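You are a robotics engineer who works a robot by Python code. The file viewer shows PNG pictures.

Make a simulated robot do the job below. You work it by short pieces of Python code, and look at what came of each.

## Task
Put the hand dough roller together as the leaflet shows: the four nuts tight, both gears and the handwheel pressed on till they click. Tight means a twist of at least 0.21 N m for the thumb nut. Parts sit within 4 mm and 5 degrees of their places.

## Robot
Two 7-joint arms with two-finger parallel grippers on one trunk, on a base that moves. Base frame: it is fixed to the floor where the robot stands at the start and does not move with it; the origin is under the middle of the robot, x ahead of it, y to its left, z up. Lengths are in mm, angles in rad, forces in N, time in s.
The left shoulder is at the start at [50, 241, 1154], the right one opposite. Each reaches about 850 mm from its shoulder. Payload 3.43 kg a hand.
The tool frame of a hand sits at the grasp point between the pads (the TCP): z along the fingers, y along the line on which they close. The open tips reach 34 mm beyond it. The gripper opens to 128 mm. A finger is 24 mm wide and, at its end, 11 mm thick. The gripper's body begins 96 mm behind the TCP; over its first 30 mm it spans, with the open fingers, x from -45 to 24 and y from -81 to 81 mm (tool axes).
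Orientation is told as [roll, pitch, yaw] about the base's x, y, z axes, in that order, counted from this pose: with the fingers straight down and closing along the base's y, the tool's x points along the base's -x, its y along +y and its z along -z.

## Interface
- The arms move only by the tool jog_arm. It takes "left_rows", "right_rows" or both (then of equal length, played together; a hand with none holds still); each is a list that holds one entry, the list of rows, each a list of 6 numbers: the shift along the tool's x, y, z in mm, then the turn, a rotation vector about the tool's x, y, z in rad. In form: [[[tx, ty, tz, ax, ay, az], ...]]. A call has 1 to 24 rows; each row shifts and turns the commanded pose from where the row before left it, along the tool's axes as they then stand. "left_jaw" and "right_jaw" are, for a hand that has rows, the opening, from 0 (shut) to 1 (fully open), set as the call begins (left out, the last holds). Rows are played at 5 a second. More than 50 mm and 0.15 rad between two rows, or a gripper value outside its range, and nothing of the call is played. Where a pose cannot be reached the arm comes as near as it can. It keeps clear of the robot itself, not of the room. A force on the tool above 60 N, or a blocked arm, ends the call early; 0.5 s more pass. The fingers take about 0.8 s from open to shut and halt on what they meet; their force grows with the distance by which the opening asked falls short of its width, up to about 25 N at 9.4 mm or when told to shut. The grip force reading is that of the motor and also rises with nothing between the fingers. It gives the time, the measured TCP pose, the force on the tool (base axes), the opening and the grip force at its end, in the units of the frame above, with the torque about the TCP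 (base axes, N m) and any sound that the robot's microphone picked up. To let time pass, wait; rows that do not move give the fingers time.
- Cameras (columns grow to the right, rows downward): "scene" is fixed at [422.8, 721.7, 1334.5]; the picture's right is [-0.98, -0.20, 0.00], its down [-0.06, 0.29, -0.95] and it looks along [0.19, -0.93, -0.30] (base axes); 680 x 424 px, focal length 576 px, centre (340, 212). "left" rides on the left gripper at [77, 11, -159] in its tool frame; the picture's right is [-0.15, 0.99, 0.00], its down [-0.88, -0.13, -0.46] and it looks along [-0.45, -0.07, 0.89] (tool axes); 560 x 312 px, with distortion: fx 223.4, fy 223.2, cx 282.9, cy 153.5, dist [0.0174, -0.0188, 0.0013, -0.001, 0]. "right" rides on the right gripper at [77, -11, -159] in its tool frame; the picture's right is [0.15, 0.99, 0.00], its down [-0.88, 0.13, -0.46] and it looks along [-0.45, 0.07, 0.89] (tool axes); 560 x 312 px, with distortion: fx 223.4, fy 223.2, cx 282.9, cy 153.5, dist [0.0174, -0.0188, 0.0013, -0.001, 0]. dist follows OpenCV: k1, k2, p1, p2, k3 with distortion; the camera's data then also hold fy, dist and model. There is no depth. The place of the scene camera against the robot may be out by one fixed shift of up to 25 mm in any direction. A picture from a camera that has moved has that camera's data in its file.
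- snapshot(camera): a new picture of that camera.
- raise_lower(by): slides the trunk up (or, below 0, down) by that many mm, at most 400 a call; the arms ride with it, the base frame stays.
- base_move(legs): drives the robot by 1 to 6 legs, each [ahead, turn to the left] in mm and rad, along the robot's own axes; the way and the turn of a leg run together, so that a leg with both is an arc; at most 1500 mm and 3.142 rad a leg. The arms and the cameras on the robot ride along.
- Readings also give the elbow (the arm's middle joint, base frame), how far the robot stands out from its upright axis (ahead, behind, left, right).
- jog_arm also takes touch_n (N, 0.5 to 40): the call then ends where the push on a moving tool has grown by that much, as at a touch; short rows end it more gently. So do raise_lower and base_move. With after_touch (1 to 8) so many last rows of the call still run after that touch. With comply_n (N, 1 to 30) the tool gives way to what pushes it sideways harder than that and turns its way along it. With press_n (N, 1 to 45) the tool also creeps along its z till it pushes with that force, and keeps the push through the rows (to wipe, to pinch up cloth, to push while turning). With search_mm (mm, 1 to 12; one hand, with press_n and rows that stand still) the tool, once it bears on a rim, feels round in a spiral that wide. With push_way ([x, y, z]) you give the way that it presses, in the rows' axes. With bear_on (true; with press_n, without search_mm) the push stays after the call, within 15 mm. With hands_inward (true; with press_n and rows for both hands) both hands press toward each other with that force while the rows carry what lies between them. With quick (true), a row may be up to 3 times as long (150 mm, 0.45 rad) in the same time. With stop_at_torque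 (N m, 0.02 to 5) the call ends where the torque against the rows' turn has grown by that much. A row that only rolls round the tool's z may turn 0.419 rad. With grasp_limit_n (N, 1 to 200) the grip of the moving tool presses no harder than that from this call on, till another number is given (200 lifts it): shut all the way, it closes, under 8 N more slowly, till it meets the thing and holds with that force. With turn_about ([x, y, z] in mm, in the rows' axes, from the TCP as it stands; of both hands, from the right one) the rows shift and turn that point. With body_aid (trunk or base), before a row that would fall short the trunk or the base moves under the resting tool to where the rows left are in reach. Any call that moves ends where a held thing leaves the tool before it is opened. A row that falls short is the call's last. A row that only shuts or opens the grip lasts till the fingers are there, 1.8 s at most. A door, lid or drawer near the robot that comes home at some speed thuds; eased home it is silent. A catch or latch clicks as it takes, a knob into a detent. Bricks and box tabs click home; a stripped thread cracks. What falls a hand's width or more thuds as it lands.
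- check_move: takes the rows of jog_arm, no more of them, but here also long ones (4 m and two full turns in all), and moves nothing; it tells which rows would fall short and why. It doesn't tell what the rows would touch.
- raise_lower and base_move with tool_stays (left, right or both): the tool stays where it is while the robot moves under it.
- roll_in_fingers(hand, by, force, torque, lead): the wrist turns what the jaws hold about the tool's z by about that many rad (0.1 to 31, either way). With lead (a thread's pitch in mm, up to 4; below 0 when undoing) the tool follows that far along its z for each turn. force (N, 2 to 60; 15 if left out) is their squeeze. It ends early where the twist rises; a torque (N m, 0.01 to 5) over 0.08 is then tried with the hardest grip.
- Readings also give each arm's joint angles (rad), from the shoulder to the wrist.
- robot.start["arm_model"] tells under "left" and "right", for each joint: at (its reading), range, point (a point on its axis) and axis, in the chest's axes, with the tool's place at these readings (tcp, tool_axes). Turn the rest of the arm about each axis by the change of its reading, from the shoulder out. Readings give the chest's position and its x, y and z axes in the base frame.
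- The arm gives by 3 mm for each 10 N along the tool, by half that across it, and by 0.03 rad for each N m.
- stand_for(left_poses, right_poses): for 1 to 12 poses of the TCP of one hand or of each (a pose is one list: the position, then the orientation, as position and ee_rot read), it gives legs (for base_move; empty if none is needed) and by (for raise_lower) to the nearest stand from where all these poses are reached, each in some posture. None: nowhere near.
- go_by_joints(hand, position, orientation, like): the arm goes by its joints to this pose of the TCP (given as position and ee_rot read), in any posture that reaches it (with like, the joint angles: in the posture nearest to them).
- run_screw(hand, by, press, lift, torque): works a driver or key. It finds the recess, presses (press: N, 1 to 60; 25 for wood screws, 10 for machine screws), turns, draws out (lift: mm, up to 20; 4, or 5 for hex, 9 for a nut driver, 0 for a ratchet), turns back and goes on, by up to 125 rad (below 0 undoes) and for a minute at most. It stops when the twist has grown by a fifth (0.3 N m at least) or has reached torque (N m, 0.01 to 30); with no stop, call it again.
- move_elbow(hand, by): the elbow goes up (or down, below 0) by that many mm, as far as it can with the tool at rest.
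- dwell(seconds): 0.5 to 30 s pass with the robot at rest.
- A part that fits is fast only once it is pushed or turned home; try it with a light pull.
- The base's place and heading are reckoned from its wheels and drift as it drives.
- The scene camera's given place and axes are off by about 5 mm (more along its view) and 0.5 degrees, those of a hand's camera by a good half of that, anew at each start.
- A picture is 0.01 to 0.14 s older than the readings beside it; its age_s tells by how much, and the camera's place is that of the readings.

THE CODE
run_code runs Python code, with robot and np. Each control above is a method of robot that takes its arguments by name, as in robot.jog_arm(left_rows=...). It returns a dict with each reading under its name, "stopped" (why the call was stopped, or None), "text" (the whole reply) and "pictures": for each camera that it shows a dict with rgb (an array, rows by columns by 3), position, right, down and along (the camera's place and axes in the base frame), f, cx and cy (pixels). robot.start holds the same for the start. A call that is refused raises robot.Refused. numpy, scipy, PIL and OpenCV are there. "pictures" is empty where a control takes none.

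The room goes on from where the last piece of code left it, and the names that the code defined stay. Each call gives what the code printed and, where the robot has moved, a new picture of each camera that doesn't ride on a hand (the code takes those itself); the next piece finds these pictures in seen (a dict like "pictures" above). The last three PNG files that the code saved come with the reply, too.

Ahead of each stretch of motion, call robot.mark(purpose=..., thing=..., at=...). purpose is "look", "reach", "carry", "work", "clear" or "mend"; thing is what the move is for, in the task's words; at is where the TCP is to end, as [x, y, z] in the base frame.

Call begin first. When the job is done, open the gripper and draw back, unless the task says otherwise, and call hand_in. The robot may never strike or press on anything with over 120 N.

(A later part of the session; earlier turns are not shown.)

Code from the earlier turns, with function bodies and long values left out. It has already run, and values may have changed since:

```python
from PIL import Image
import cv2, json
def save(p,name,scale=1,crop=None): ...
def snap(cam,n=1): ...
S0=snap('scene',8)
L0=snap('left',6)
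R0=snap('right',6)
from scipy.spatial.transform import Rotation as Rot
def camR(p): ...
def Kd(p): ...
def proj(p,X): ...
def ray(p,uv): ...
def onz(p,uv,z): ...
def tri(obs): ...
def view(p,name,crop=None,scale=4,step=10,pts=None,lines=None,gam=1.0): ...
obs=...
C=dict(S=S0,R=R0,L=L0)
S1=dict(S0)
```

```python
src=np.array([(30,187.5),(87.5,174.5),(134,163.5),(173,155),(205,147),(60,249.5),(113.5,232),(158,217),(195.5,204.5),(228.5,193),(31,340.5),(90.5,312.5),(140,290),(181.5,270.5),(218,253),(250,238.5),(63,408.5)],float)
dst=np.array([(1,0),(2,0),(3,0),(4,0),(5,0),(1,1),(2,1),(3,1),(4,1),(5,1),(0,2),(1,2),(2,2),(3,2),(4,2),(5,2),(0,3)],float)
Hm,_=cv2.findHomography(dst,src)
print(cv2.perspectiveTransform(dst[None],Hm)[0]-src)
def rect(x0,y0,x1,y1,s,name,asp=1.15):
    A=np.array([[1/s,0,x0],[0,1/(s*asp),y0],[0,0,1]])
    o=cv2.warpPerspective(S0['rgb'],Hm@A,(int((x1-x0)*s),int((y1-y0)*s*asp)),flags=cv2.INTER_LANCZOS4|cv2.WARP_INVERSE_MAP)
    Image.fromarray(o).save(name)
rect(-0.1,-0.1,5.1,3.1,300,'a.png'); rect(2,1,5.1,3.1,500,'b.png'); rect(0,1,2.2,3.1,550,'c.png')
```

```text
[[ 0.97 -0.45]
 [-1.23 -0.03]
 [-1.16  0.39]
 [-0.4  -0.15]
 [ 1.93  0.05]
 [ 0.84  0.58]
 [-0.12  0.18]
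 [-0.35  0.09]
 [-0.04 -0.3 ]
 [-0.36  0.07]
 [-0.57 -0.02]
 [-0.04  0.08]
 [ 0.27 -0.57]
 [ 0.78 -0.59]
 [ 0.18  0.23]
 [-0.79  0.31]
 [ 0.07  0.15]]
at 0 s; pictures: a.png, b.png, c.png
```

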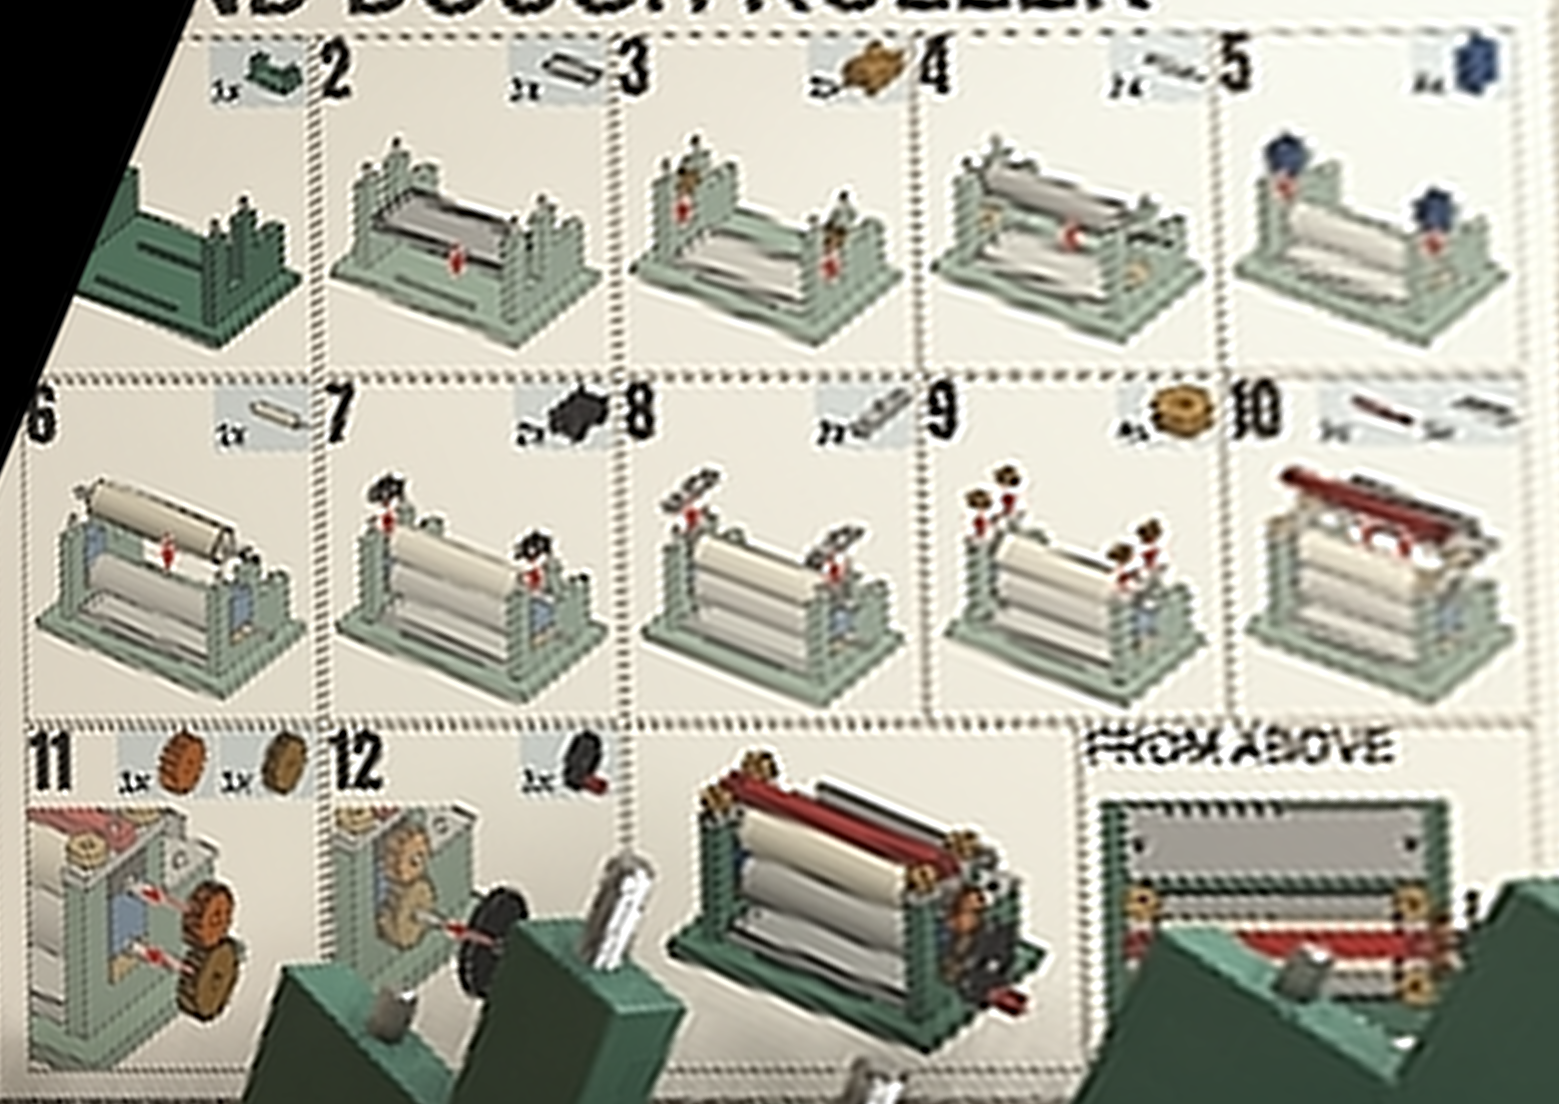

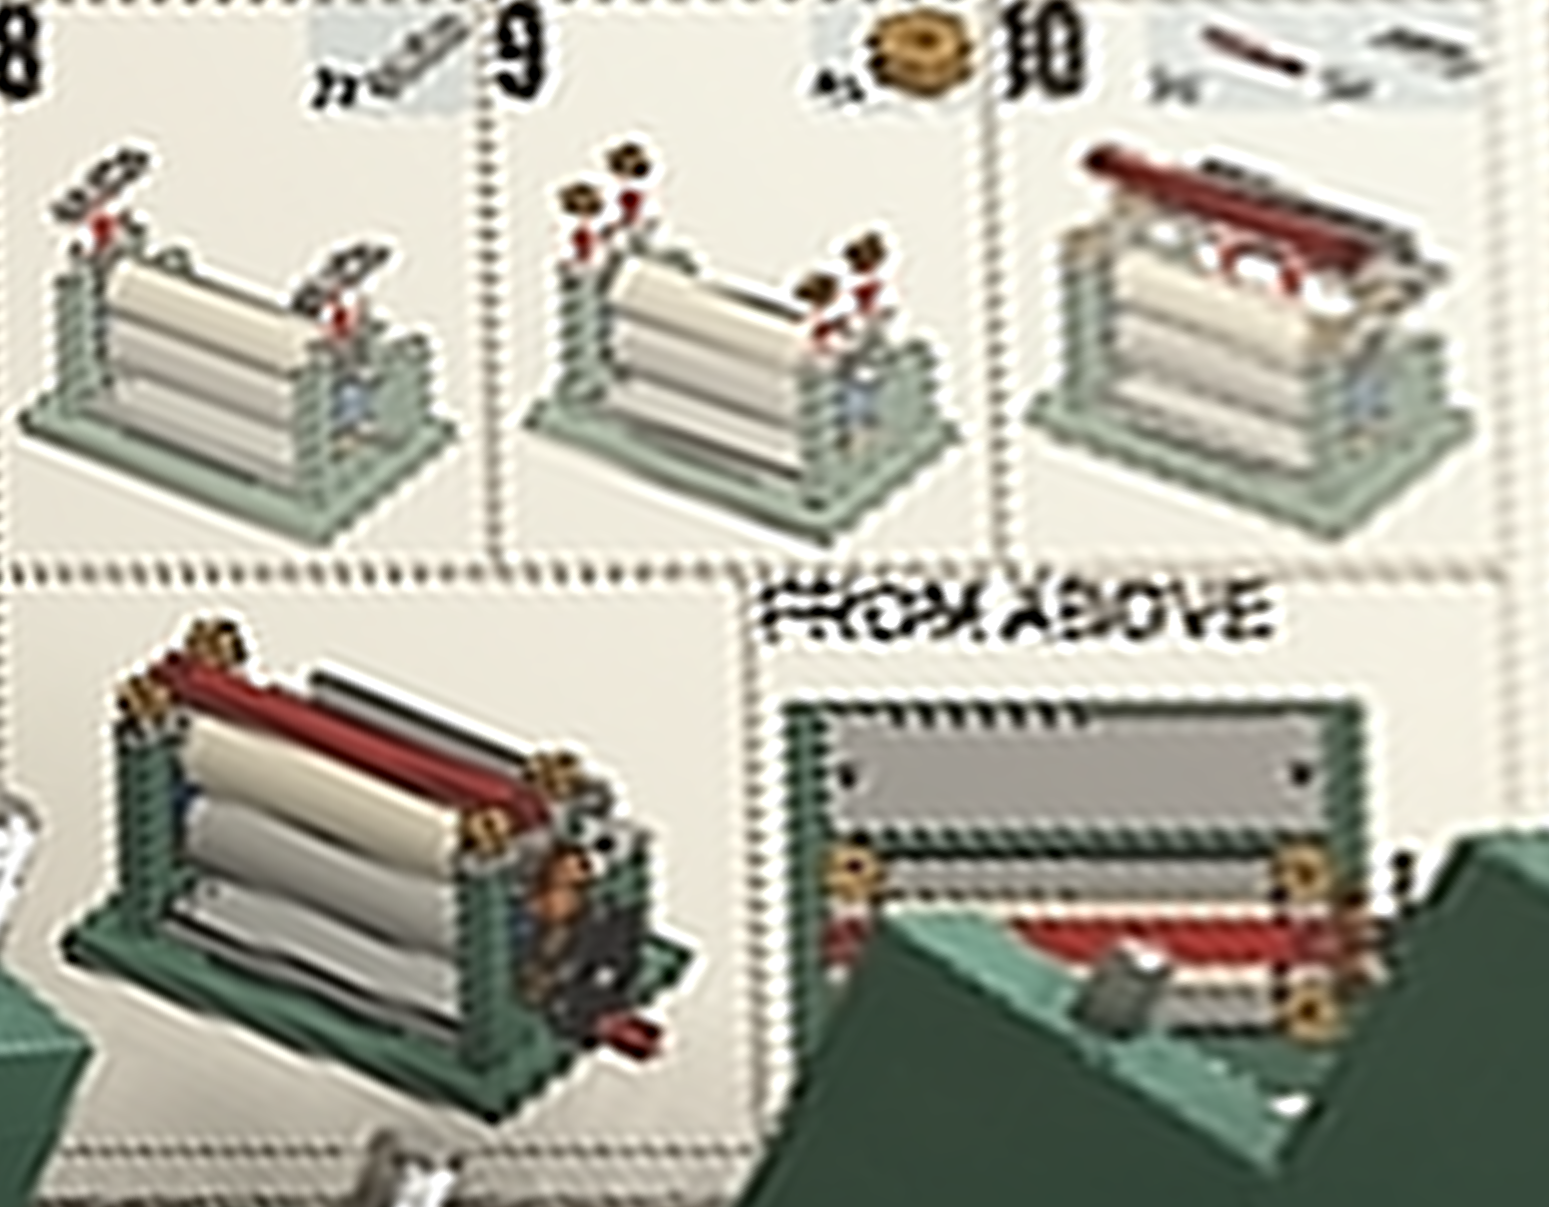

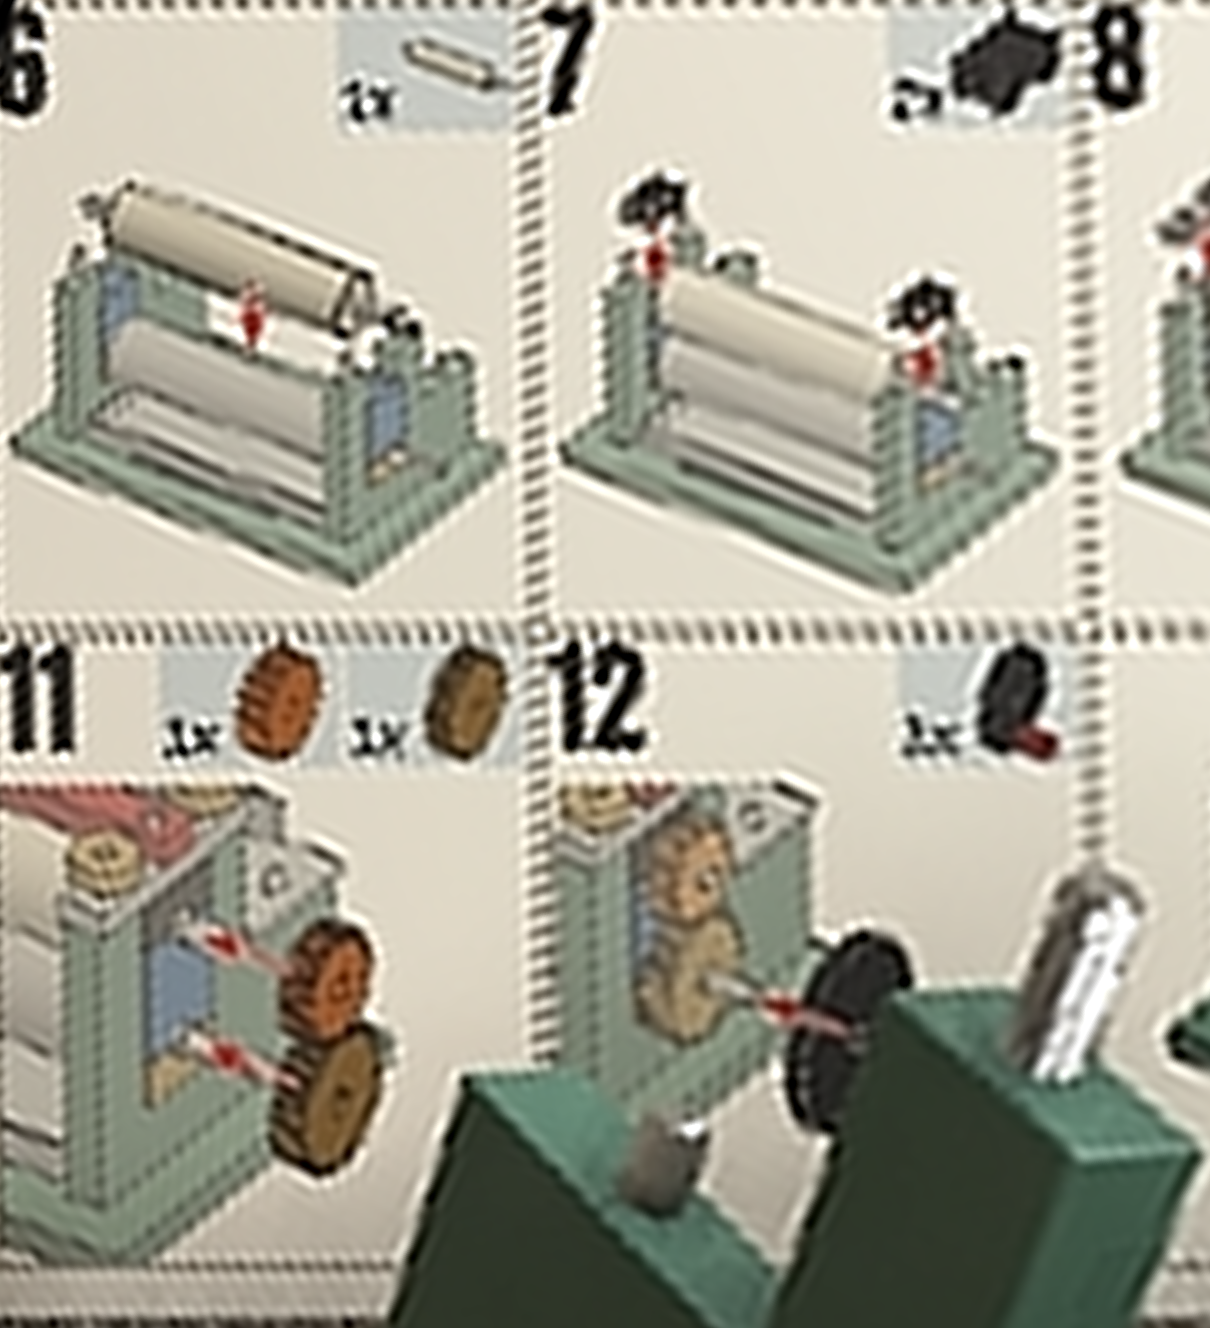

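```python
view(L0,'l.png',None,3,step=20); view(R0,'r.png',None,3,step=20)
th=np.radians(-17.5); U=np.array([np.cos(th),np.sin(th),0]); V=np.array([-np.sin(th),np.cos(th),0])
for n,uv,z in [('orange',(349.5,203),925),('brown',(332,212),925),('wheel',(376.5,211),932),('nut3',(352.3,218),925),('nut4',(375.5,222),925),('steel R end',(321,215),945),('cream R',(345,223),945),('cream L',(276,259),945),('red R hole',(368.5,232),935),('blue1',(428,226),955),('blue2',(401,214),955),('blk1',(492,227),930)]:
    X=onz(S1,uv,z); print(n,X,X@U,X@V)
```

```text
orange [ 667.   -622.54  925.  ] 823.3345416215535 -393.15449207912246
brown [ 693.6  -541.17  925.  ] 824.2269677673747 -307.55307468258155
wheel [ 589.16 -547.62  932.  ] 726.5652905197842 -345.1145875510651
nut3 [ 638.62 -505.82  925.  ] 761.1670475695736 -290.37300799989674
nut4 [ 582.79 -487.8   925.  ] 702.4999181425945 -289.9719265816522
steel R end [ 698.95 -452.51  945.  ] 802.6741370174873 -221.38628804457375
cream R [ 636.62 -408.68  945.  ] 730.0499977827466 -198.32940795073893
cream L [ 717.99 -186.79  945.  ] 740.9263936307536 37.757948697224535
red R hole [ 583.56 -390.26  935.  ] 673.9017984763393 -196.71481838512423
blue1 [ 462.92 -394.15  955.  ] 560.0154459169954 -236.7016052032612
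blue2 [ 524.46 -463.38  955.  ] 639.5303844784395 -284.2234166374068
blk1 [ 331.14 -489.16  930.  ] 462.9106884673494 -366.9450050728867
at 0 s; pictures: l.png, r.png
```

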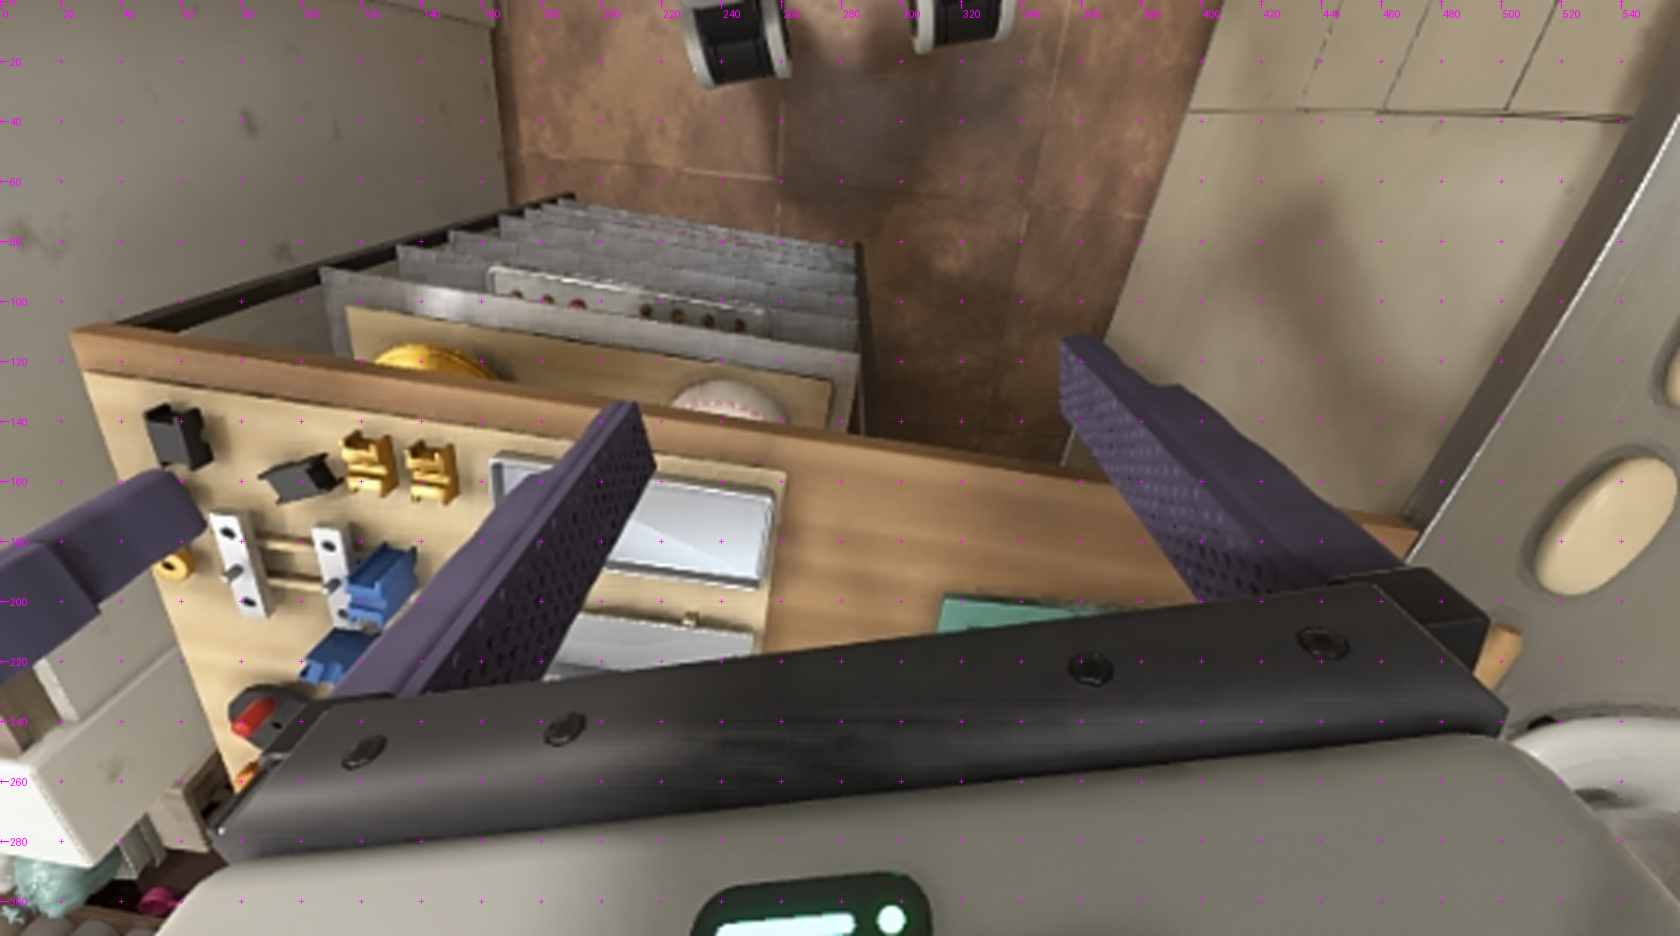

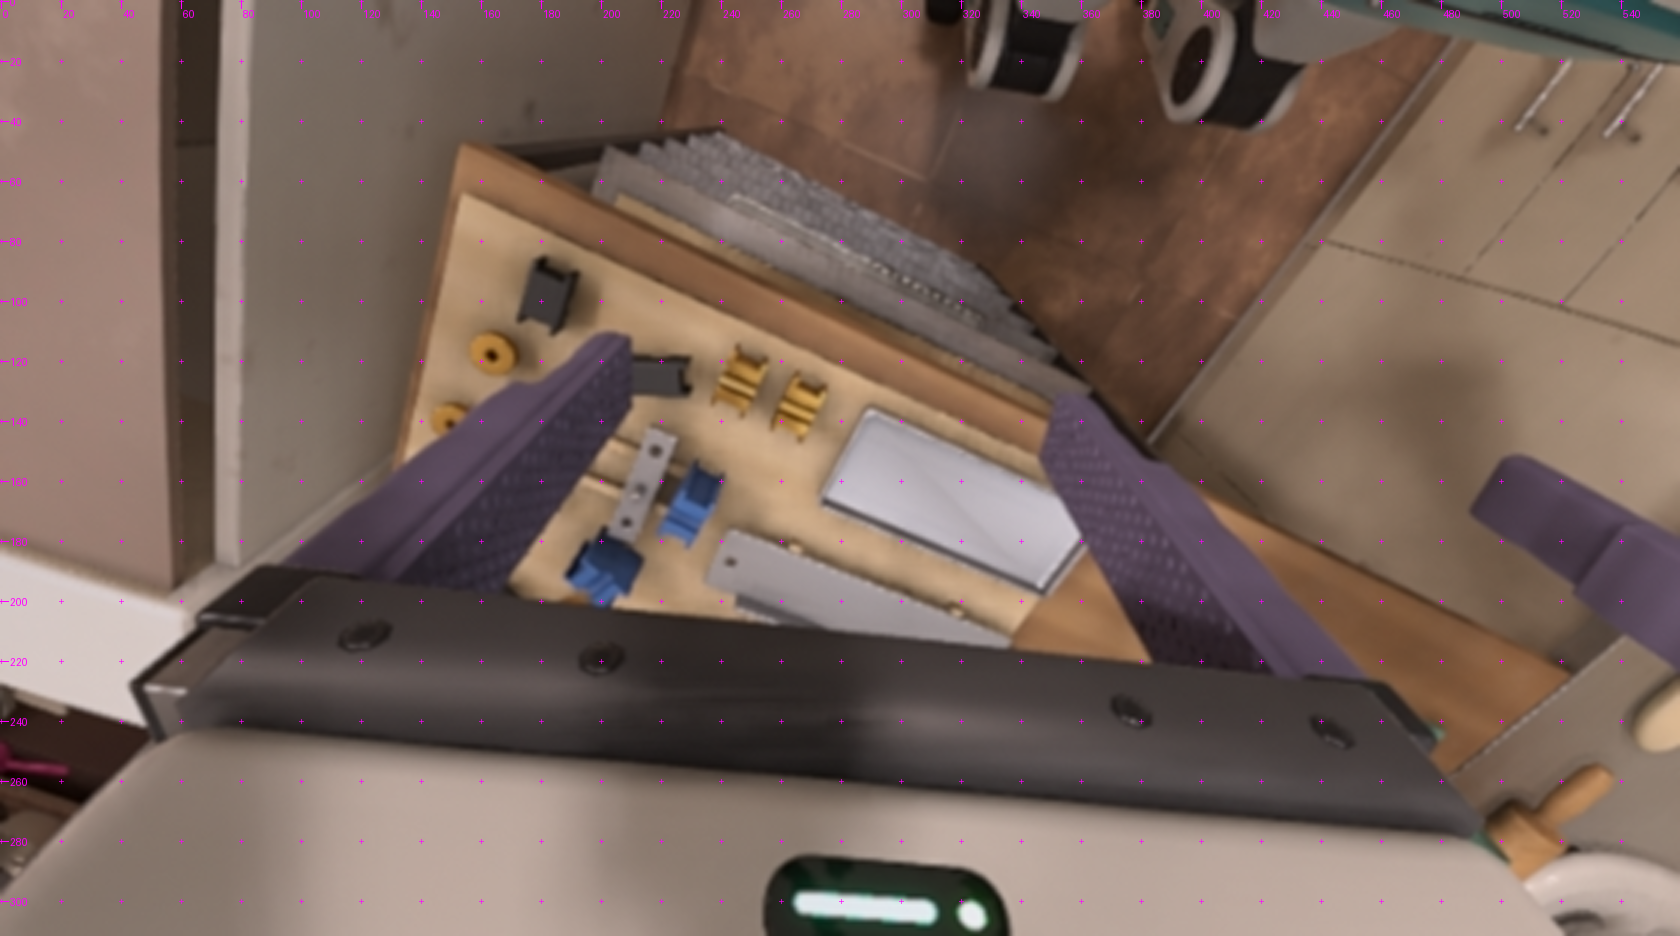

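```python
def uvz(X): return np.array([X@U,X@V,X[2]])
for n,l,r in [('w1 out',(235.5,27),(324.5,28)),('w1 in',(260.5,24),(349,32)),('w2 in',(306,16),(391,40)),('w2 out',(335,11),(420,42)),('rack foot R',(190,65),(239,43)),('rack foot L',(286,81),(326,88))]:
    X,e=tri([(L0,np.array(l)),(R0,np.array(r))]); print(n,X,e,uvz(X))
for n,p,uv,z in [('wall R floor',L0,(163,10),0),('wall R floor',L0,(169,66),0),('cab L floor',L0,(403,10),0),('cab L floor',L0,(370,105),0),('cabL R',R0,(484,15),0),('cabL R',R0,(383,146),0),('counter',L0,(470,183),920),('counter',L0,(557,27),920),('tab',L0,(472,174),900),('tab',L0,(260,143),900),('rwall top',R0,(78,186),1000),('rwall top',R0,(80,5),1000)]:
    X=onz(p,uv,z); print(n,X,uvz(X))
print(robot.check_move.__doc__); print([m for m in dir(robot) if not m.startswith('_')])
```

```text
w1 out [ 163.71 -183.05  399.1 ] [array([0.1, 0.4]), array([ 0.1, -0.4])] [ 211.17 -125.35  399.1 ]
w1 in [165.39 -90.42 400.55] [array([-0.1, -0.3]), array([-0.1,  0.3])] [184.92 -36.5  400.55]
w2 in [165.66  76.86 392.62] [array([0. , 0.2]), array([ 0.1, -0.2])] [134.88 123.12 392.62]
w2 out [161.97 176.95 414.43] [array([-0.1, -1.4]), array([-0.5,  1.2])] [101.26 217.47 414.43]
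rack foot R [ 279.98 -568.94  -46.67] [array([-0.1, -0.3]), array([-0. ,  0.3])] [ 438.11 -458.42  -46.67]
rack foot L [448.5  -31.65 -48.04] [array([-0. , -0.3]), array([-0.1,  0.3])] [437.26 104.69 -48.04]
wall R floor [   7.81 -598.92    0.  ] [ 187.55 -568.85    0.  ]
wall R floor [ 267.53 -668.28    0.  ] [ 456.1 -556.9    0. ]
cab L floor [183.8  605.23   0.  ] [ -6.7  632.49   0.  ]
cab L floor [655.41 453.25   0.  ] [488.78 629.36   0.  ]
cabL R [-46.14 682.79   0.  ] [-249.32  637.31    0.  ]
cabL R [751.71 419.79   0.  ] [590.68 626.4    0.  ]
counter [575.91 361.61 920.  ] [440.52 518.05 920.  ]
counter [267.6  449.43 920.  ] [120.06 509.09 920.  ]
tab [566.8  378.34 900.  ] [426.8  531.27 900.  ]
tab [417.91 -94.86 900.  ] [427.09  35.2  900.  ]
rwall top [ 521.79 -672.51 1000.  ] [ 699.87 -484.48 1000.  ]
rwall top [ 221.46 -597.03 1000.  ] [ 390.74 -502.8  1000.  ]
None
['Refused', 'start']
at 0 s; pictures: none, as the robot has not moved
```

```python
AM=robot.start['arm_model']
def rv(a,t):
    a=np.array(a,float); a=a/np.linalg.norm(a); K=np.array([[0,-a[2],a[1]],[a[2],0,-a[0]],[-a[1],a[0],0]])
    return np.eye(3)+np.sin(t)*K+(1-np.cos(t))*K@K
def fk(h,q,full=False):
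    m=AM[h]; Rr=np.eye(3); t=np.zeros(3); P=[];A=[]
    for i in range(7):
        p=np.array(m['point'][i]); a=np.array(m['axis'][i])
        P.append(Rr@p+t); A.append(Rr@a)
        Ri=rv(a,q[i]-m['at'][i]); t=Rr@(p-Ri@p)+t; Rr=Rr@Ri
    X=Rr@np.array(m['tcp'])+t; T=Rr@np.array(m['tool_axes']).T
    return (X,T,np.array(P),np.array(A)) if full else (X,T)
R0T=np.diag([-1.,1,-1])
def rpy2R(r): return Rot.from_euler('xyz',r).as_matrix()@R0T
def R2rpy(T): return Rot.from_matrix(T@R0T).as_euler('xyz')
def ik(h,X,T,q0,it=60,marg=0.03):
    rg=np.array(AM[h]['range']); q=np.array(q0,float)
    for k in range(it):
        x,t,P,A=fk(h,q,True)
        e=np.r_[(X-x)/300,Rot.from_matrix(T@t.T).as_rotvec()]
        if np.linalg.norm(e)<1e-3: break
        J=np.vstack([np.cross(A,x-P).T/300,A.T])
        w=np.ones(7)
        for _ in range(3):
            Jw=J*w; dq=w*(Jw.T@np.linalg.solve(Jw@Jw.T+1e-3*np.eye(6),e))
            bad=((q+dq<rg[:,0]+marg)&(dq<0)&(q<rg[:,0]+marg+1e-3))|((q+dq>rg[:,1]-marg)&(dq>0)&(q>rg[:,1]-marg-1e-3))
            if not bad.any(): break
            w[bad]=0
        dq*=min(1,0.4/np.abs(dq).max()) if np.abs(dq).max()>0 else 1
        q=np.clip(q+dq,rg[:,0]+marg,rg[:,1]-marg)
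    x,t,P,A=fk(h,q,True)
    return q,np.linalg.norm(X-x),np.linalg.norm(Rot.from_matrix(T@t.T).as_rotvec()),P
for h in ('left','right'):
    x,t,P,A=fk(h,AM[h]['at'],True); print(h,np.linalg.norm(P[3]-P[1]),np.linalg.norm(P[5]-P[3]),np.linalg.norm(x-P[5]))
qR=np.array(AM['right']['at'])
# reach map of right arm in chest axes, tool down, for yaw 0, +90, -90
for dz in (-200,-120):
  for yaw in (0,1.57,-1.57):
    print('dz',dz,'yaw',yaw)
    for x in (650,600,550,500,450,400,350,300,250):
        row=''
        for y in range(450,-651,-50):
            q=qR.copy(); X0=np.array([303,-320,33.]); X1=np.array([x,y,dz],float)
            for s in (0.33,0.66,1):
                q,e,a,P=ik('right',X0+(X1-X0)*s,rpy2R([0,0,yaw*s]),q,25)
            row+='#' if e<1.5 and a<0.01 else '.'
        print(x,row)
```

```text
left 310.6693579997873 300.6966910360006 236.0003601692167
right 310.60035415304986 300.68024544356086 236.00002118643974
dz -200 yaw 0
650 .......................
600 .......................
550 ...............###.....
500 .............######....
450 .............#######...
400 ............########...
350 ............########...
300 ............########...
250 .................###...
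dz -200 yaw 1.57
650 .......................
600 .......................
550 .......................
500 .......................
450 .......................
400 .......................
350 .......................
300 .......................
250 .......................
dz -200 yaw -1.57
650 .......................
600 .......................
550 ...............######..
500 .............#########.
450 .............##########
400 ............###########
350 ............###########
300 ............###########
250 .................######
dz -120 yaw 0
650 .......................
600 .......................
550 ..............####.....
500 .............######....
450 ............########...
400 ............########...
350 ............########...
300 ...........#########...
250 ............##.##.##...
dz -120 yaw 1.57
650 .......................
600 .......................
550 .......................
500 .......................
450 .......................
400 .......................
350 .......................
300 .......................
250 .......................
dz -120 yaw -1.57
650 .......................
600 .......................
550 ..............#######..
500 .............#########.
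450 ............###########
400 ............###########
350 ............###########
300 ...........############
250 ............##.########
at 0 s; pictures: none, as the robot has not moved
```

```python
import time
rng=np.random.default_rng(0)
def ikall(h,X,T,n=12,seeds=()):
    rg=np.array(AM[h]['range']); out=[]
    for k in range(n+len(seeds)):
        q0=seeds[k] if k<len(seeds) else rg[:,0]+(rg[:,1]-rg[:,0])*rng.uniform(0.1,0.9,7)
        q,e,a,P=ik(h,X,T,q0,40)
        if e<1.5 and a<0.01: out.append((q,P))
    return out
t0=time.time()
for X in [(500,-240,-280),(450,0,-280),(400,150,-200),(350,250,-200),(300,-400,-280),(400,50,-200)]:
  for yaw in (0,1.57,-1.57):
    o=ikall('right',np.array(X,float),rpy2R([0,0,yaw]),14)
    print(X,yaw,len(o))
    for q,P in o[:3]: print('     ',q,P[3])
print(time.time()-t0)
```

```text
(500, -240, -280) 0 6
      [ 2.06  0.56 -2.47  1.61  2.05 -0.99  0.71] [ 295.37 -394.07  113.56]
      [ 1.01  0.66 -0.88  1.61 -2.02  1.87 -2.41] [ 272.11 -418.51 -125.3 ]
      [ 1.11  0.71 -1.05  1.61 -1.91  1.78 -2.37] [ 274.64 -431.16  -99.6 ]
(500, -240, -280) 1.57 6
      [ 1.58  0.78 -1.72  1.61  1.57 -1.43 -0.74] [ 284.42 -444.96   -0.53]
      [ 0.92  0.59 -0.73  1.61  1.01 -1.96 -0.9 ] [ 269.8  -402.39 -148.92]
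      [ 2.1   0.52 -2.54  1.61 -1.03  0.94  2.26] [ 296.4  -384.31  123.6 ]
(500, -240, -280) -1.57 6
      [-1.12  2.54  0.75  1.61  1.97 -1.04  2.32] [ 292.91 -406.43  100.83]
      [ 1.06  0.69 -0.98  1.61  1.19 -1.82  2.32] [ 273.46 -426.15 -111.03]
      [ 0.99  0.65 -0.86  1.61  1.11 -1.89  2.29] [ 271.69 -416.41 -128.94]
(450, 0, -280) 0 8
      [ 2.01 -0.   -2.29  1.52  2.16 -0.96  1.17] [ 336.01 -224.81  120.01]
      [ 1.59  0.2  -1.74  1.52  1.6  -1.41  1.32] [ 357.84 -282.36    3.13]
      [ 1.4   0.2  -1.49  1.52  1.4  -1.6   1.31] [ 353.33 -284.71  -50.65]
(450, 0, -280) 1.57 2
      [ 1.79  0.14 -1.99  1.52  1.83 -1.2  -0.28] [ 353.76 -265.07   60.23]
      [ 1.94  0.05 -2.19  1.52  2.04 -1.03 -0.35] [ 343.49 -240.52  101.64]
(450, 0, -280) -1.57 5
      [ 1.1   0.12 -1.11  1.52  1.06 -1.9   2.77] [ 330.38 -261.55 -132.07]
      [ 1.34  0.2  -1.41  1.52 -1.81  1.67 -0.28] [ 350.09 -282.59  -68.54]
      [ 2.03 -0.02 -2.32  1.52 -0.94  0.93 -0.42] [ 333.55 -219.88  124.96]
(400, 150, -200) 0 7
      [ 1.28 -0.34 -1.09  1.2   1.07 -1.98  1.37] [ 326.53 -120.33  -73.4 ]
      [ 1.42 -0.29 -1.26  1.2   1.3  -1.84  1.43] [ 339.3  -134.98  -38.6 ]
      [ 2.12 -0.37 -2.12  1.2  -0.75  1.17 -1.9 ] [ 296.3  -112.85  139.03]
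(400, 150, -200) 1.57 3
      [ 1.94 -0.29 -1.89  1.2  -1.07  1.33  2.94] [ 324.35 -134.12   98.66]
      [ 1.68 -0.25 -1.58  1.2   1.69 -1.57 -0.12] [ 343.59 -145.29   32.78]
      [ 1.47 -0.27 -1.33  1.2   1.38 -1.79 -0.13] [ 342.25 -138.85  -24.13]
(400, 150, -200) -1.57 7
      [ 1.31 -0.33 -1.13  1.2   1.12 -1.95  2.95] [ 329.79 -123.88  -66.52]
      [ 1.28 -0.34 -1.09  1.2   1.07 -1.98  2.94] [ 326.64 -120.45  -73.18]
      [ 1.33 -0.32 -1.15  1.2   1.15 -1.93  2.96] [ 331.85 -126.2   -61.69]
(350, 250, -200) 0 0
(350, 250, -200) 1.57 0
(350, 250, -200) -1.57 0
(300, -400, -280) 0 7
      [ 1.56  1.65 -1.73  2.25  1.47 -1.44  0.6 ] [  43.63 -551.71   -3.09]
      [ 0.06  1.84 -0.38  2.25  1.59 -1.15  0.61] [  64.07 -541.71   77.25]
      [-0.36  2.45 -0.36  2.25  2.05 -0.51  0.4 ] [ 150.27 -443.76  213.04]
(300, -400, -280) 1.57 7
      [ 2.35  1.71 -2.46  2.25 -1.72  1.54  2.16] [  39.73 -549.98  -31.96]
      [-0.24  1.15  0.31  2.25 -1.87  1.86  2.09] [  38.86 -526.21 -122.96]
      [ 1.07  1.66 -1.26  2.25  1.49 -1.4  -0.96] [  45.96 -551.63    9.3 ]
(300, -400, -280) -1.57 7
      [-0.32  2.37 -0.34  2.25  1.95 -0.59  2.04] [ 137.07 -461.17  201.25]
      [-1.12  1.47  0.98  2.25  1.45 -1.49  2.17] [  41.5  -551.25  -16.42]
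      [ 1.1   1.66 -1.29  2.25  1.48 -1.4   2.17] [  45.62 -551.65    8.47]
(400, 50, -200) 0 5
      [ 2.01  0.02 -1.94  1.59 -1.11  1.24 -1.74] [ 334.12 -229.61  124.94]
      [ 1.31  0.01 -1.17  1.59  1.29 -1.96  1.47] [ 351.7  -226.4   -72.27]
      [ 1.36  0.03 -1.22  1.59  1.35 -1.91  1.48] [ 354.73 -231.64  -59.3 ]
(400, 50, -200) 1.57 2
      [ 1.35  0.03 -1.22  1.58  1.35 -1.91 -0.09] [ 354.62 -231.34  -59.81]
      [ 1.61  0.08 -1.51  1.58  1.62 -1.64 -0.07] [ 360.18 -247.25   14.8 ]
(400, 50, -200) -1.57 3
      [ 1.87  0.06 -1.79  1.59 -1.27  1.38 -0.11] [ 347.81 -241.56   88.21]
      [ 1.63  0.08 -1.53  1.59 -1.51  1.62 -0.07] [ 359.86 -247.64   20.29]
      [ 1.57  0.08 -1.45  1.59 -1.57  1.69 -0.07] [ 360.55 -246.08    0.79]
3.1776795387268066
at 0 s; pictures: none, as the robot has not moved
```

```python
def Rz(a): return rv([0,0,1],a)
def Rdown(yaw_deg,tilt_deg=0):
    # tool down with yaw; tilt>0: fingers point away from the camera side (camera dips)
    return Rz(np.radians(yaw_deg))@rv([0,1,0],-np.radians(tilt_deg))@R0T
print(Rdown(0,30))
def ikp(h,X,T,q0,q1pref=1.6,it=80):
    rg=np.array(AM[h]['range']); q=np.array(q0,float)
    for k in range(it):
        x,t,P,A=fk(h,q,True)
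        e=np.r_[(X-x)/300,Rot.from_matrix(T@t.T).as_rotvec()]
        J=np.vstack([np.cross(A,x-P).T/300,A.T]); Ji=J.T@np.linalg.inv(J@J.T+1e-4*np.eye(6))
        g=np.zeros(7); g[0]=(q1pref-q[0])*0.5
        g+=np.where(q>rg[:,1]-0.2,rg[:,1]-0.2-q,0)*2+np.where(q<rg[:,0]+0.2,rg[:,0]+0.2-q,0)*2
        dq=Ji@e+(np.eye(7)-Ji@J)@g*(k<it-10)
        dq*=min(1,0.3/max(np.abs(dq).max(),1e-9)); q=np.clip(q+dq,rg[:,0]+0.02,rg[:,1]-0.02)
    x,t,P,A=fk(h,q,True)
    return q,np.linalg.norm(X-x),np.linalg.norm(Rot.from_matrix(T@t.T).as_rotvec()),P
ch=np.array([210,150,1213.])
poses=[('tray',(456,-210,947),Rdown(-107)),('tray place',(660,128,955),Rdown(-104)),('brass',(385,-350,947),Rdown(-17)),('slotL',(690,235,985),Rdown(-14)),('stud',(725,222,1120),Rdown(-14)),('slotR',(635,20,985),Rdown(-14)),
('steel',(742,-335,955),Rdown(-107)),('blk1',(331,-489,947),Rdown(-17)),('blk2',(380,-420,947),Rdown(-90)),('nut2',(448,-572,947),Rdown(-45)),('nut3',(639,-506,947),Rdown(-45)),('plate pl',(745,105,1030),Rdown(-104)),
('orange',(655,-605,945),Rdown(-50,35)),('gear ins',(615,-45,985),Rdown(76,55))]
for qs in ([1.6,1.0,-1.6,1.6,-1.57,1.57,-1.5],[1.6,1.0,-1.6,1.6,1.57,-1.57,1.5]):
  for n,X,T in poses:
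    q,e,a,P=ikp('right',np.array(X)-ch,T,qs); print(n,q,round(e,1),round(a,3),P[3]+ch)
```

```text
[[-0.87  0.    0.5 ]
 [ 0.    1.    0.  ]
 [-0.5   0.   -0.87]]
tray [ 1.6   1.75 -1.74  2.49 -1.68  1.49 -0.52] 1.4 0.004 [ 224.04 -399.67 1208.65]
tray place [ 1.6   0.27 -1.68  1.59 -1.54  1.47 -0.02] 0.0 0.0 [ 563.8  -155.45 1219.75]
brass [ 1.6   2.23 -1.7   2.29 -1.65  1.5  -2.79] 0.0 0.0 [  85.19 -347.81 1205.31]
slotL [ 1.6  -0.1  -1.59  1.11 -1.54  1.57 -1.68] 0.0 0.0 [ 566.05  -38.99 1221.58]
stud [ 1.76 -0.2  -1.33  0.79 -1.58  1.85 -1.89] 0.0 0.0 [ 553.78  -11.43 1274.64]
slotR [ 1.6   0.63 -1.58  1.88 -1.55  1.57 -1.65] 0.0 0.0 [ 521.57 -258.51 1220.43]
steel [ 1.6   1.01 -1.7   1.1  -1.51  1.48 -1.18] 0.0 0.0 [ 442.38 -342.59 1215.72]
blk1 [ 1.55  2.28 -1.66  1.82 -1.59  1.47 -2.98] 0.0 0.322 [  72.53 -338.83 1214.76]
blk2 [ 1.6   2.22 -1.68  2.05 -1.63  1.5  -1.74] 0.0 0.0 [  88.43 -350.   1205.74]
nut2 [ 1.6   1.81 -1.69  1.26 -1.55  1.48 -2.91] 0.0 0.0 [ 205.02 -396.86 1208.87]
nut3 [ 1.6   1.29 -1.74  0.93 -1.48  1.47 -2.71] 0.0 0.0 [ 366.26 -383.05 1212.81]
plate pl [ 1.6   0.2  -1.44  1.2  -1.59  1.71 -0.33] 0.0 0.0 [ 567.39 -134.13 1224.75]
orange [ 1.6   1.52 -1.85  1.25 -1.92  0.85 -2.34] 0.0 0.0 [ 293.73 -399.92 1208.38]
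gear ins [ 0.88  1.4  -1.13  2.05 -0.94  0.77 -2.98] 0.1 1.279 [ 320.04 -393.46 1174.24]
tray [ 1.6   1.75 -1.74  2.49  1.46 -1.49  2.62] 1.3 0.004 [ 224.01 -399.67 1208.66]
tray place [ 1.8   0.23 -1.93  1.59  1.8  -1.27  2.98] 0.0 0.116 [ 559.76 -142.46 1276.11]
brass [ 1.6   2.23 -1.7   2.29  1.49 -1.5   0.36] 0.0 0.0 [  85.17 -347.8  1205.32]
slotL [ 1.6  -0.1  -1.59  1.11  1.61 -1.57  1.46] 0.0 0.0 [ 566.06  -39.01 1221.59]
stud [ 1.76 -0.2  -1.33  0.79  1.56 -1.85  1.25] 0.0 0.0 [ 553.77  -11.49 1274.75]
slotR [ 1.6   0.63 -1.58  1.88  1.6  -1.57  1.49] 0.0 0.0 [ 521.56 -258.53 1220.44]
steel [ 1.6   1.01 -1.7   1.1   1.63 -1.48  1.96] 0.0 0.0 [ 442.36 -342.61 1215.73]
blk1 [ 1.6   2.29 -1.67  1.82  1.53 -1.5  -0.16] 0.0 0.0 [  71.88 -338.23 1205.5 ]
blk2 [ 1.6   2.22 -1.68  2.05  1.51 -1.5   1.4 ] 0.0 0.0 [  88.41 -349.99 1205.75]
nut2 [ 1.6   1.81 -1.69  1.26  1.59 -1.48  0.23] 0.0 0.0 [ 205.01 -396.86 1209.04]
nut3 [ 1.6   1.29 -1.74  0.93  1.66 -1.47  0.43] 0.0 0.0 [ 366.23 -383.06 1212.81]
plate pl [ 1.6   0.2  -1.44  1.2   1.55 -1.71  2.81] 0.0 0.0 [ 567.4  -134.12 1224.48]
orange [ 1.6   1.52 -1.85  1.25  1.22 -0.85  0.8 ] 0.0 0.0 [ 293.71 -399.92 1208.38]
gear ins [ 1.6   1.4  -1.92  2.05  2.37 -0.67 -1.24] 0.0 0.0 [ 330.12 -393.74 1208.18]
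at 0 s; pictures: none, as the robot has not moved
```

```python
robot.mark(purpose='reach',thing='hand dough roller',at=[505,-118,1241])
r=robot.raise_lower(by=55); print(r['text'])
r=robot.base_move(legs=[[0,0.772],[220.7,0],[0,-0.632]]); print(r['text'])
Sa=snap('scene',6); La=snap('left',6); Ra=snap('right',6)
view(La,'l.png',None,3,step=20); view(Ra,'r.png',None,3,step=20)
```

```text
clock: 1.3
left_position: [304.8, -27.3, 1240.4]
left_ee_rot: [-0.004, 0.001, 0.001]
left_contact_force: [0.1, -0.3, 0.0]
left_moment: [0.03, 0.01, -0.03]
left_width: 128.1
left_grip_force: 0.0
left_joint angles: [2.168, 0.127, -1.326, 1.593, -0.948, 1.829, -1.515]
left_elbow: [304.9, 261.3, 1387.1]
right_position: [303.9, -320.0, 1242.7]
right_ee_rot: [-0.002, 0.002, 0.002]
right_contact_force: [0.1, 0.7, 0.5]
right_moment: [0.01, -0.01, 0.0]
right_width: 127.8
right_grip_force: 0.0
right_joint angles: [0.007, 2.196, 0.59, 1.941, -0.756, 1.787, -2.484]
right_elbow: [64.3, -484.1, 1399.2]
trunk travel left (down, up): [-380.0, 21.0]
robot x, y, heading: [0.9, 1.8, -0.001]
stands out: [370.0, 280.0, 318.0, 561.0]
chest position: [0.2, 0.4, 1208.7]
chest axes: [[1.0, 0.0, -0.0002], [0.0, 1.0, 0.0001], [0.0002, -0.0001, 1.0]]
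clock: 7.0
left_position: [468.2, 164.0, 1240.7]
left_ee_rot: [-0.002, 0.0, 0.119]
left_contact_force: [-0.2, -0.2, -0.1]
left_moment: [-0.02, 0.01, -0.02]
left_width: 128.1
left_grip_force: 0.0
left_joint angles: [2.169, 0.126, -1.325, 1.592, -0.948, 1.831, -1.513]
left_elbow: [432.2, 449.2, 1390.7]
right_position: [503.8, -127.6, 1242.4]
right_ee_rot: [0.001, 0.0, 0.118]
right_contact_force: [0.1, 0.4, -1.3]
right_moment: [0.0, 0.05, 0.04]
right_width: 127.8
right_grip_force: 0.1
right_joint angles: [0.007, 2.196, 0.59, 1.941, -0.756, 1.787, -2.484]
right_elbow: [284.5, -319.1, 1402.0]
trunk travel left (down, up): [-380.0, 21.0]
robot x, y, heading: [163.6, 154.8, 0.117]
stands out: [370.0, 280.0, 318.0, 561.0]
chest position: [164.2, 155.0, 1209.2]
chest axes: [[0.9929, 0.1188, 0.0001], [-0.1188, 0.9929, 0.0001], [0.0, -0.0001, 1.0]]
at 7 s; pictures: scene, l.png, r.png
```

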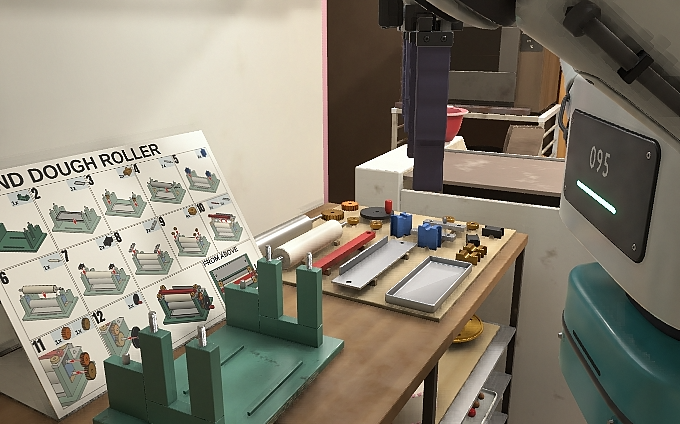

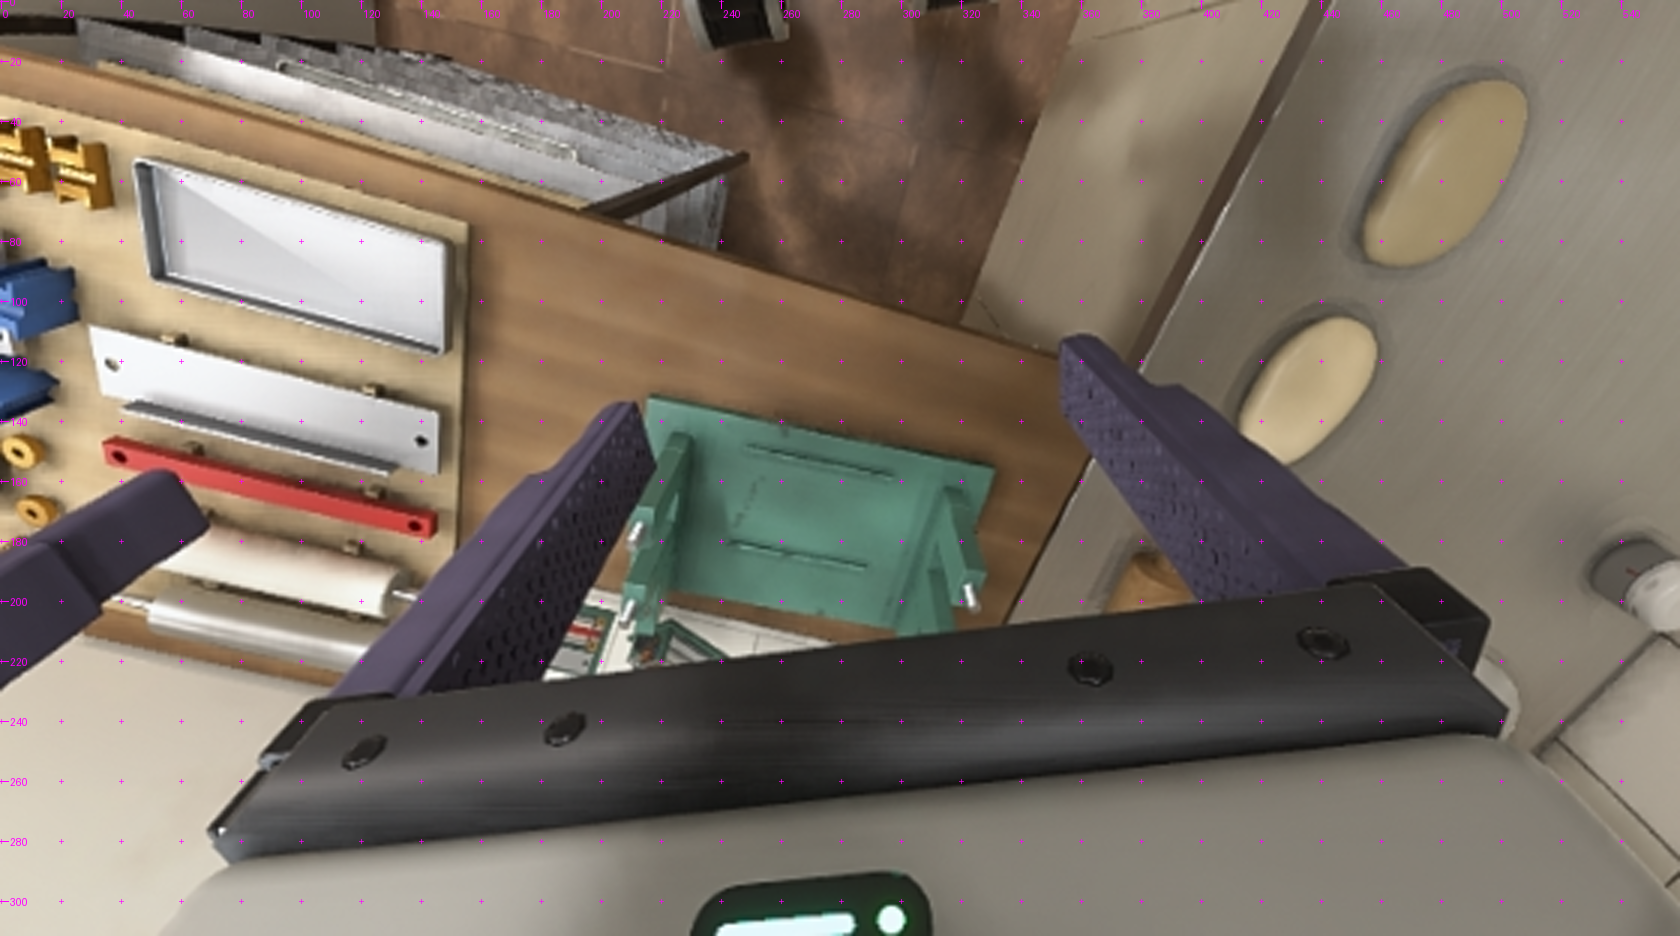

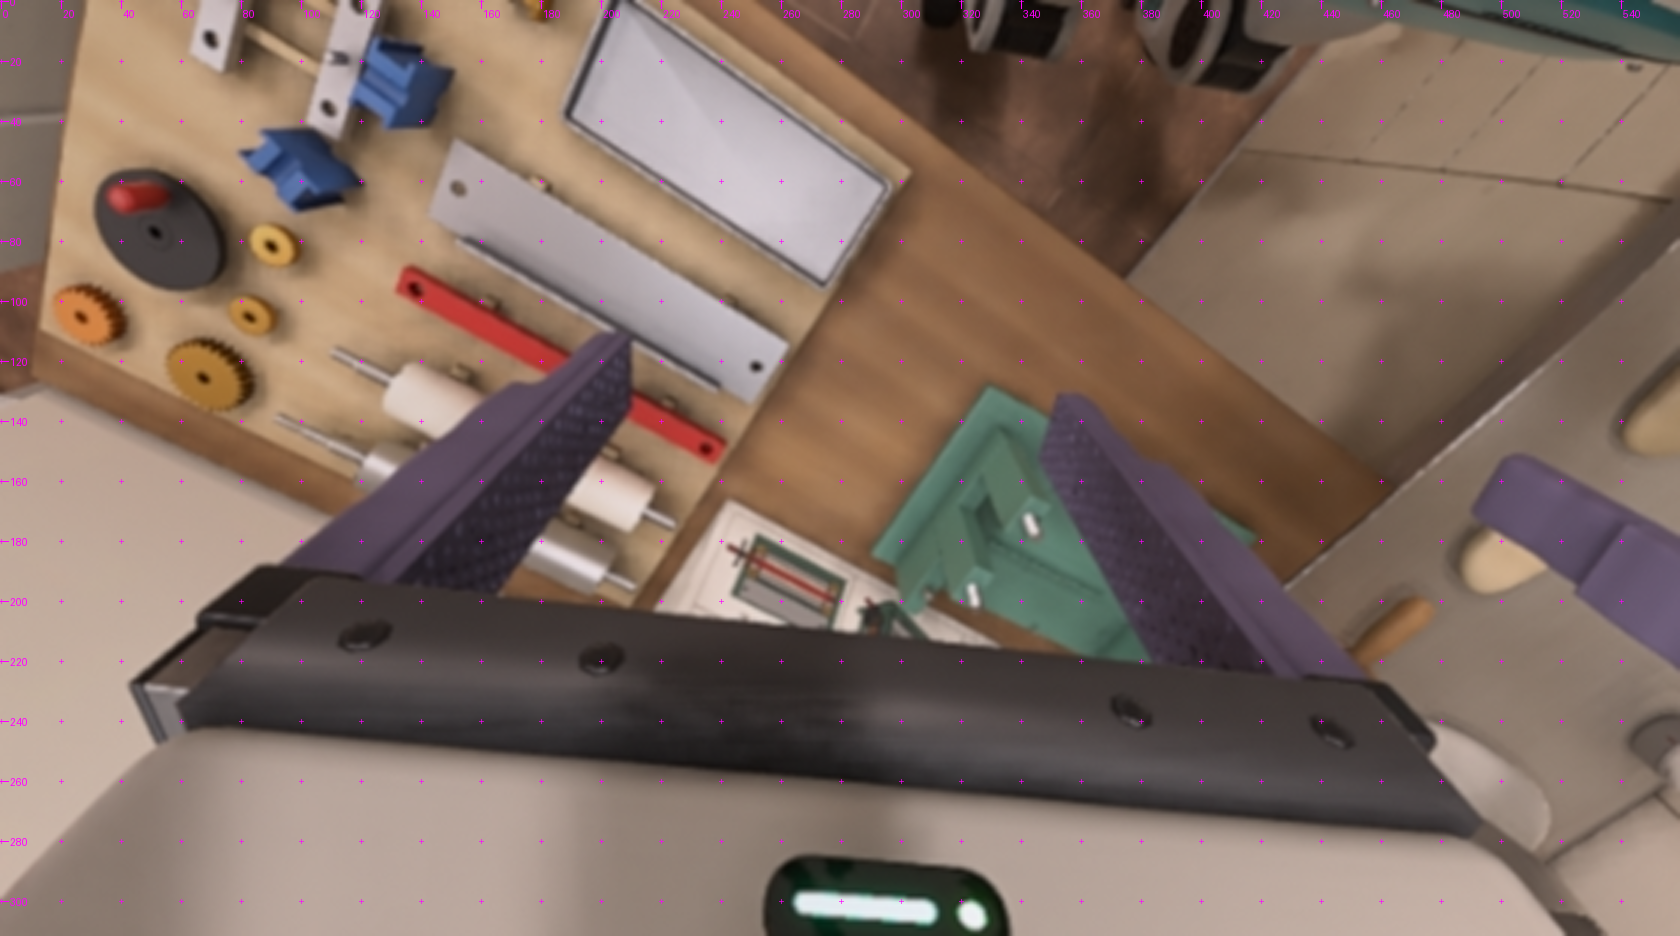

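```python
view(Ra,'a.png',(5,0,165,160),8); view(Ra,'b.png',(140,0,320,205),6); view(La,'c.png',(195,120,345,225),10)
```

```text
at 7 s; pictures: a.png, b.png, c.png
```

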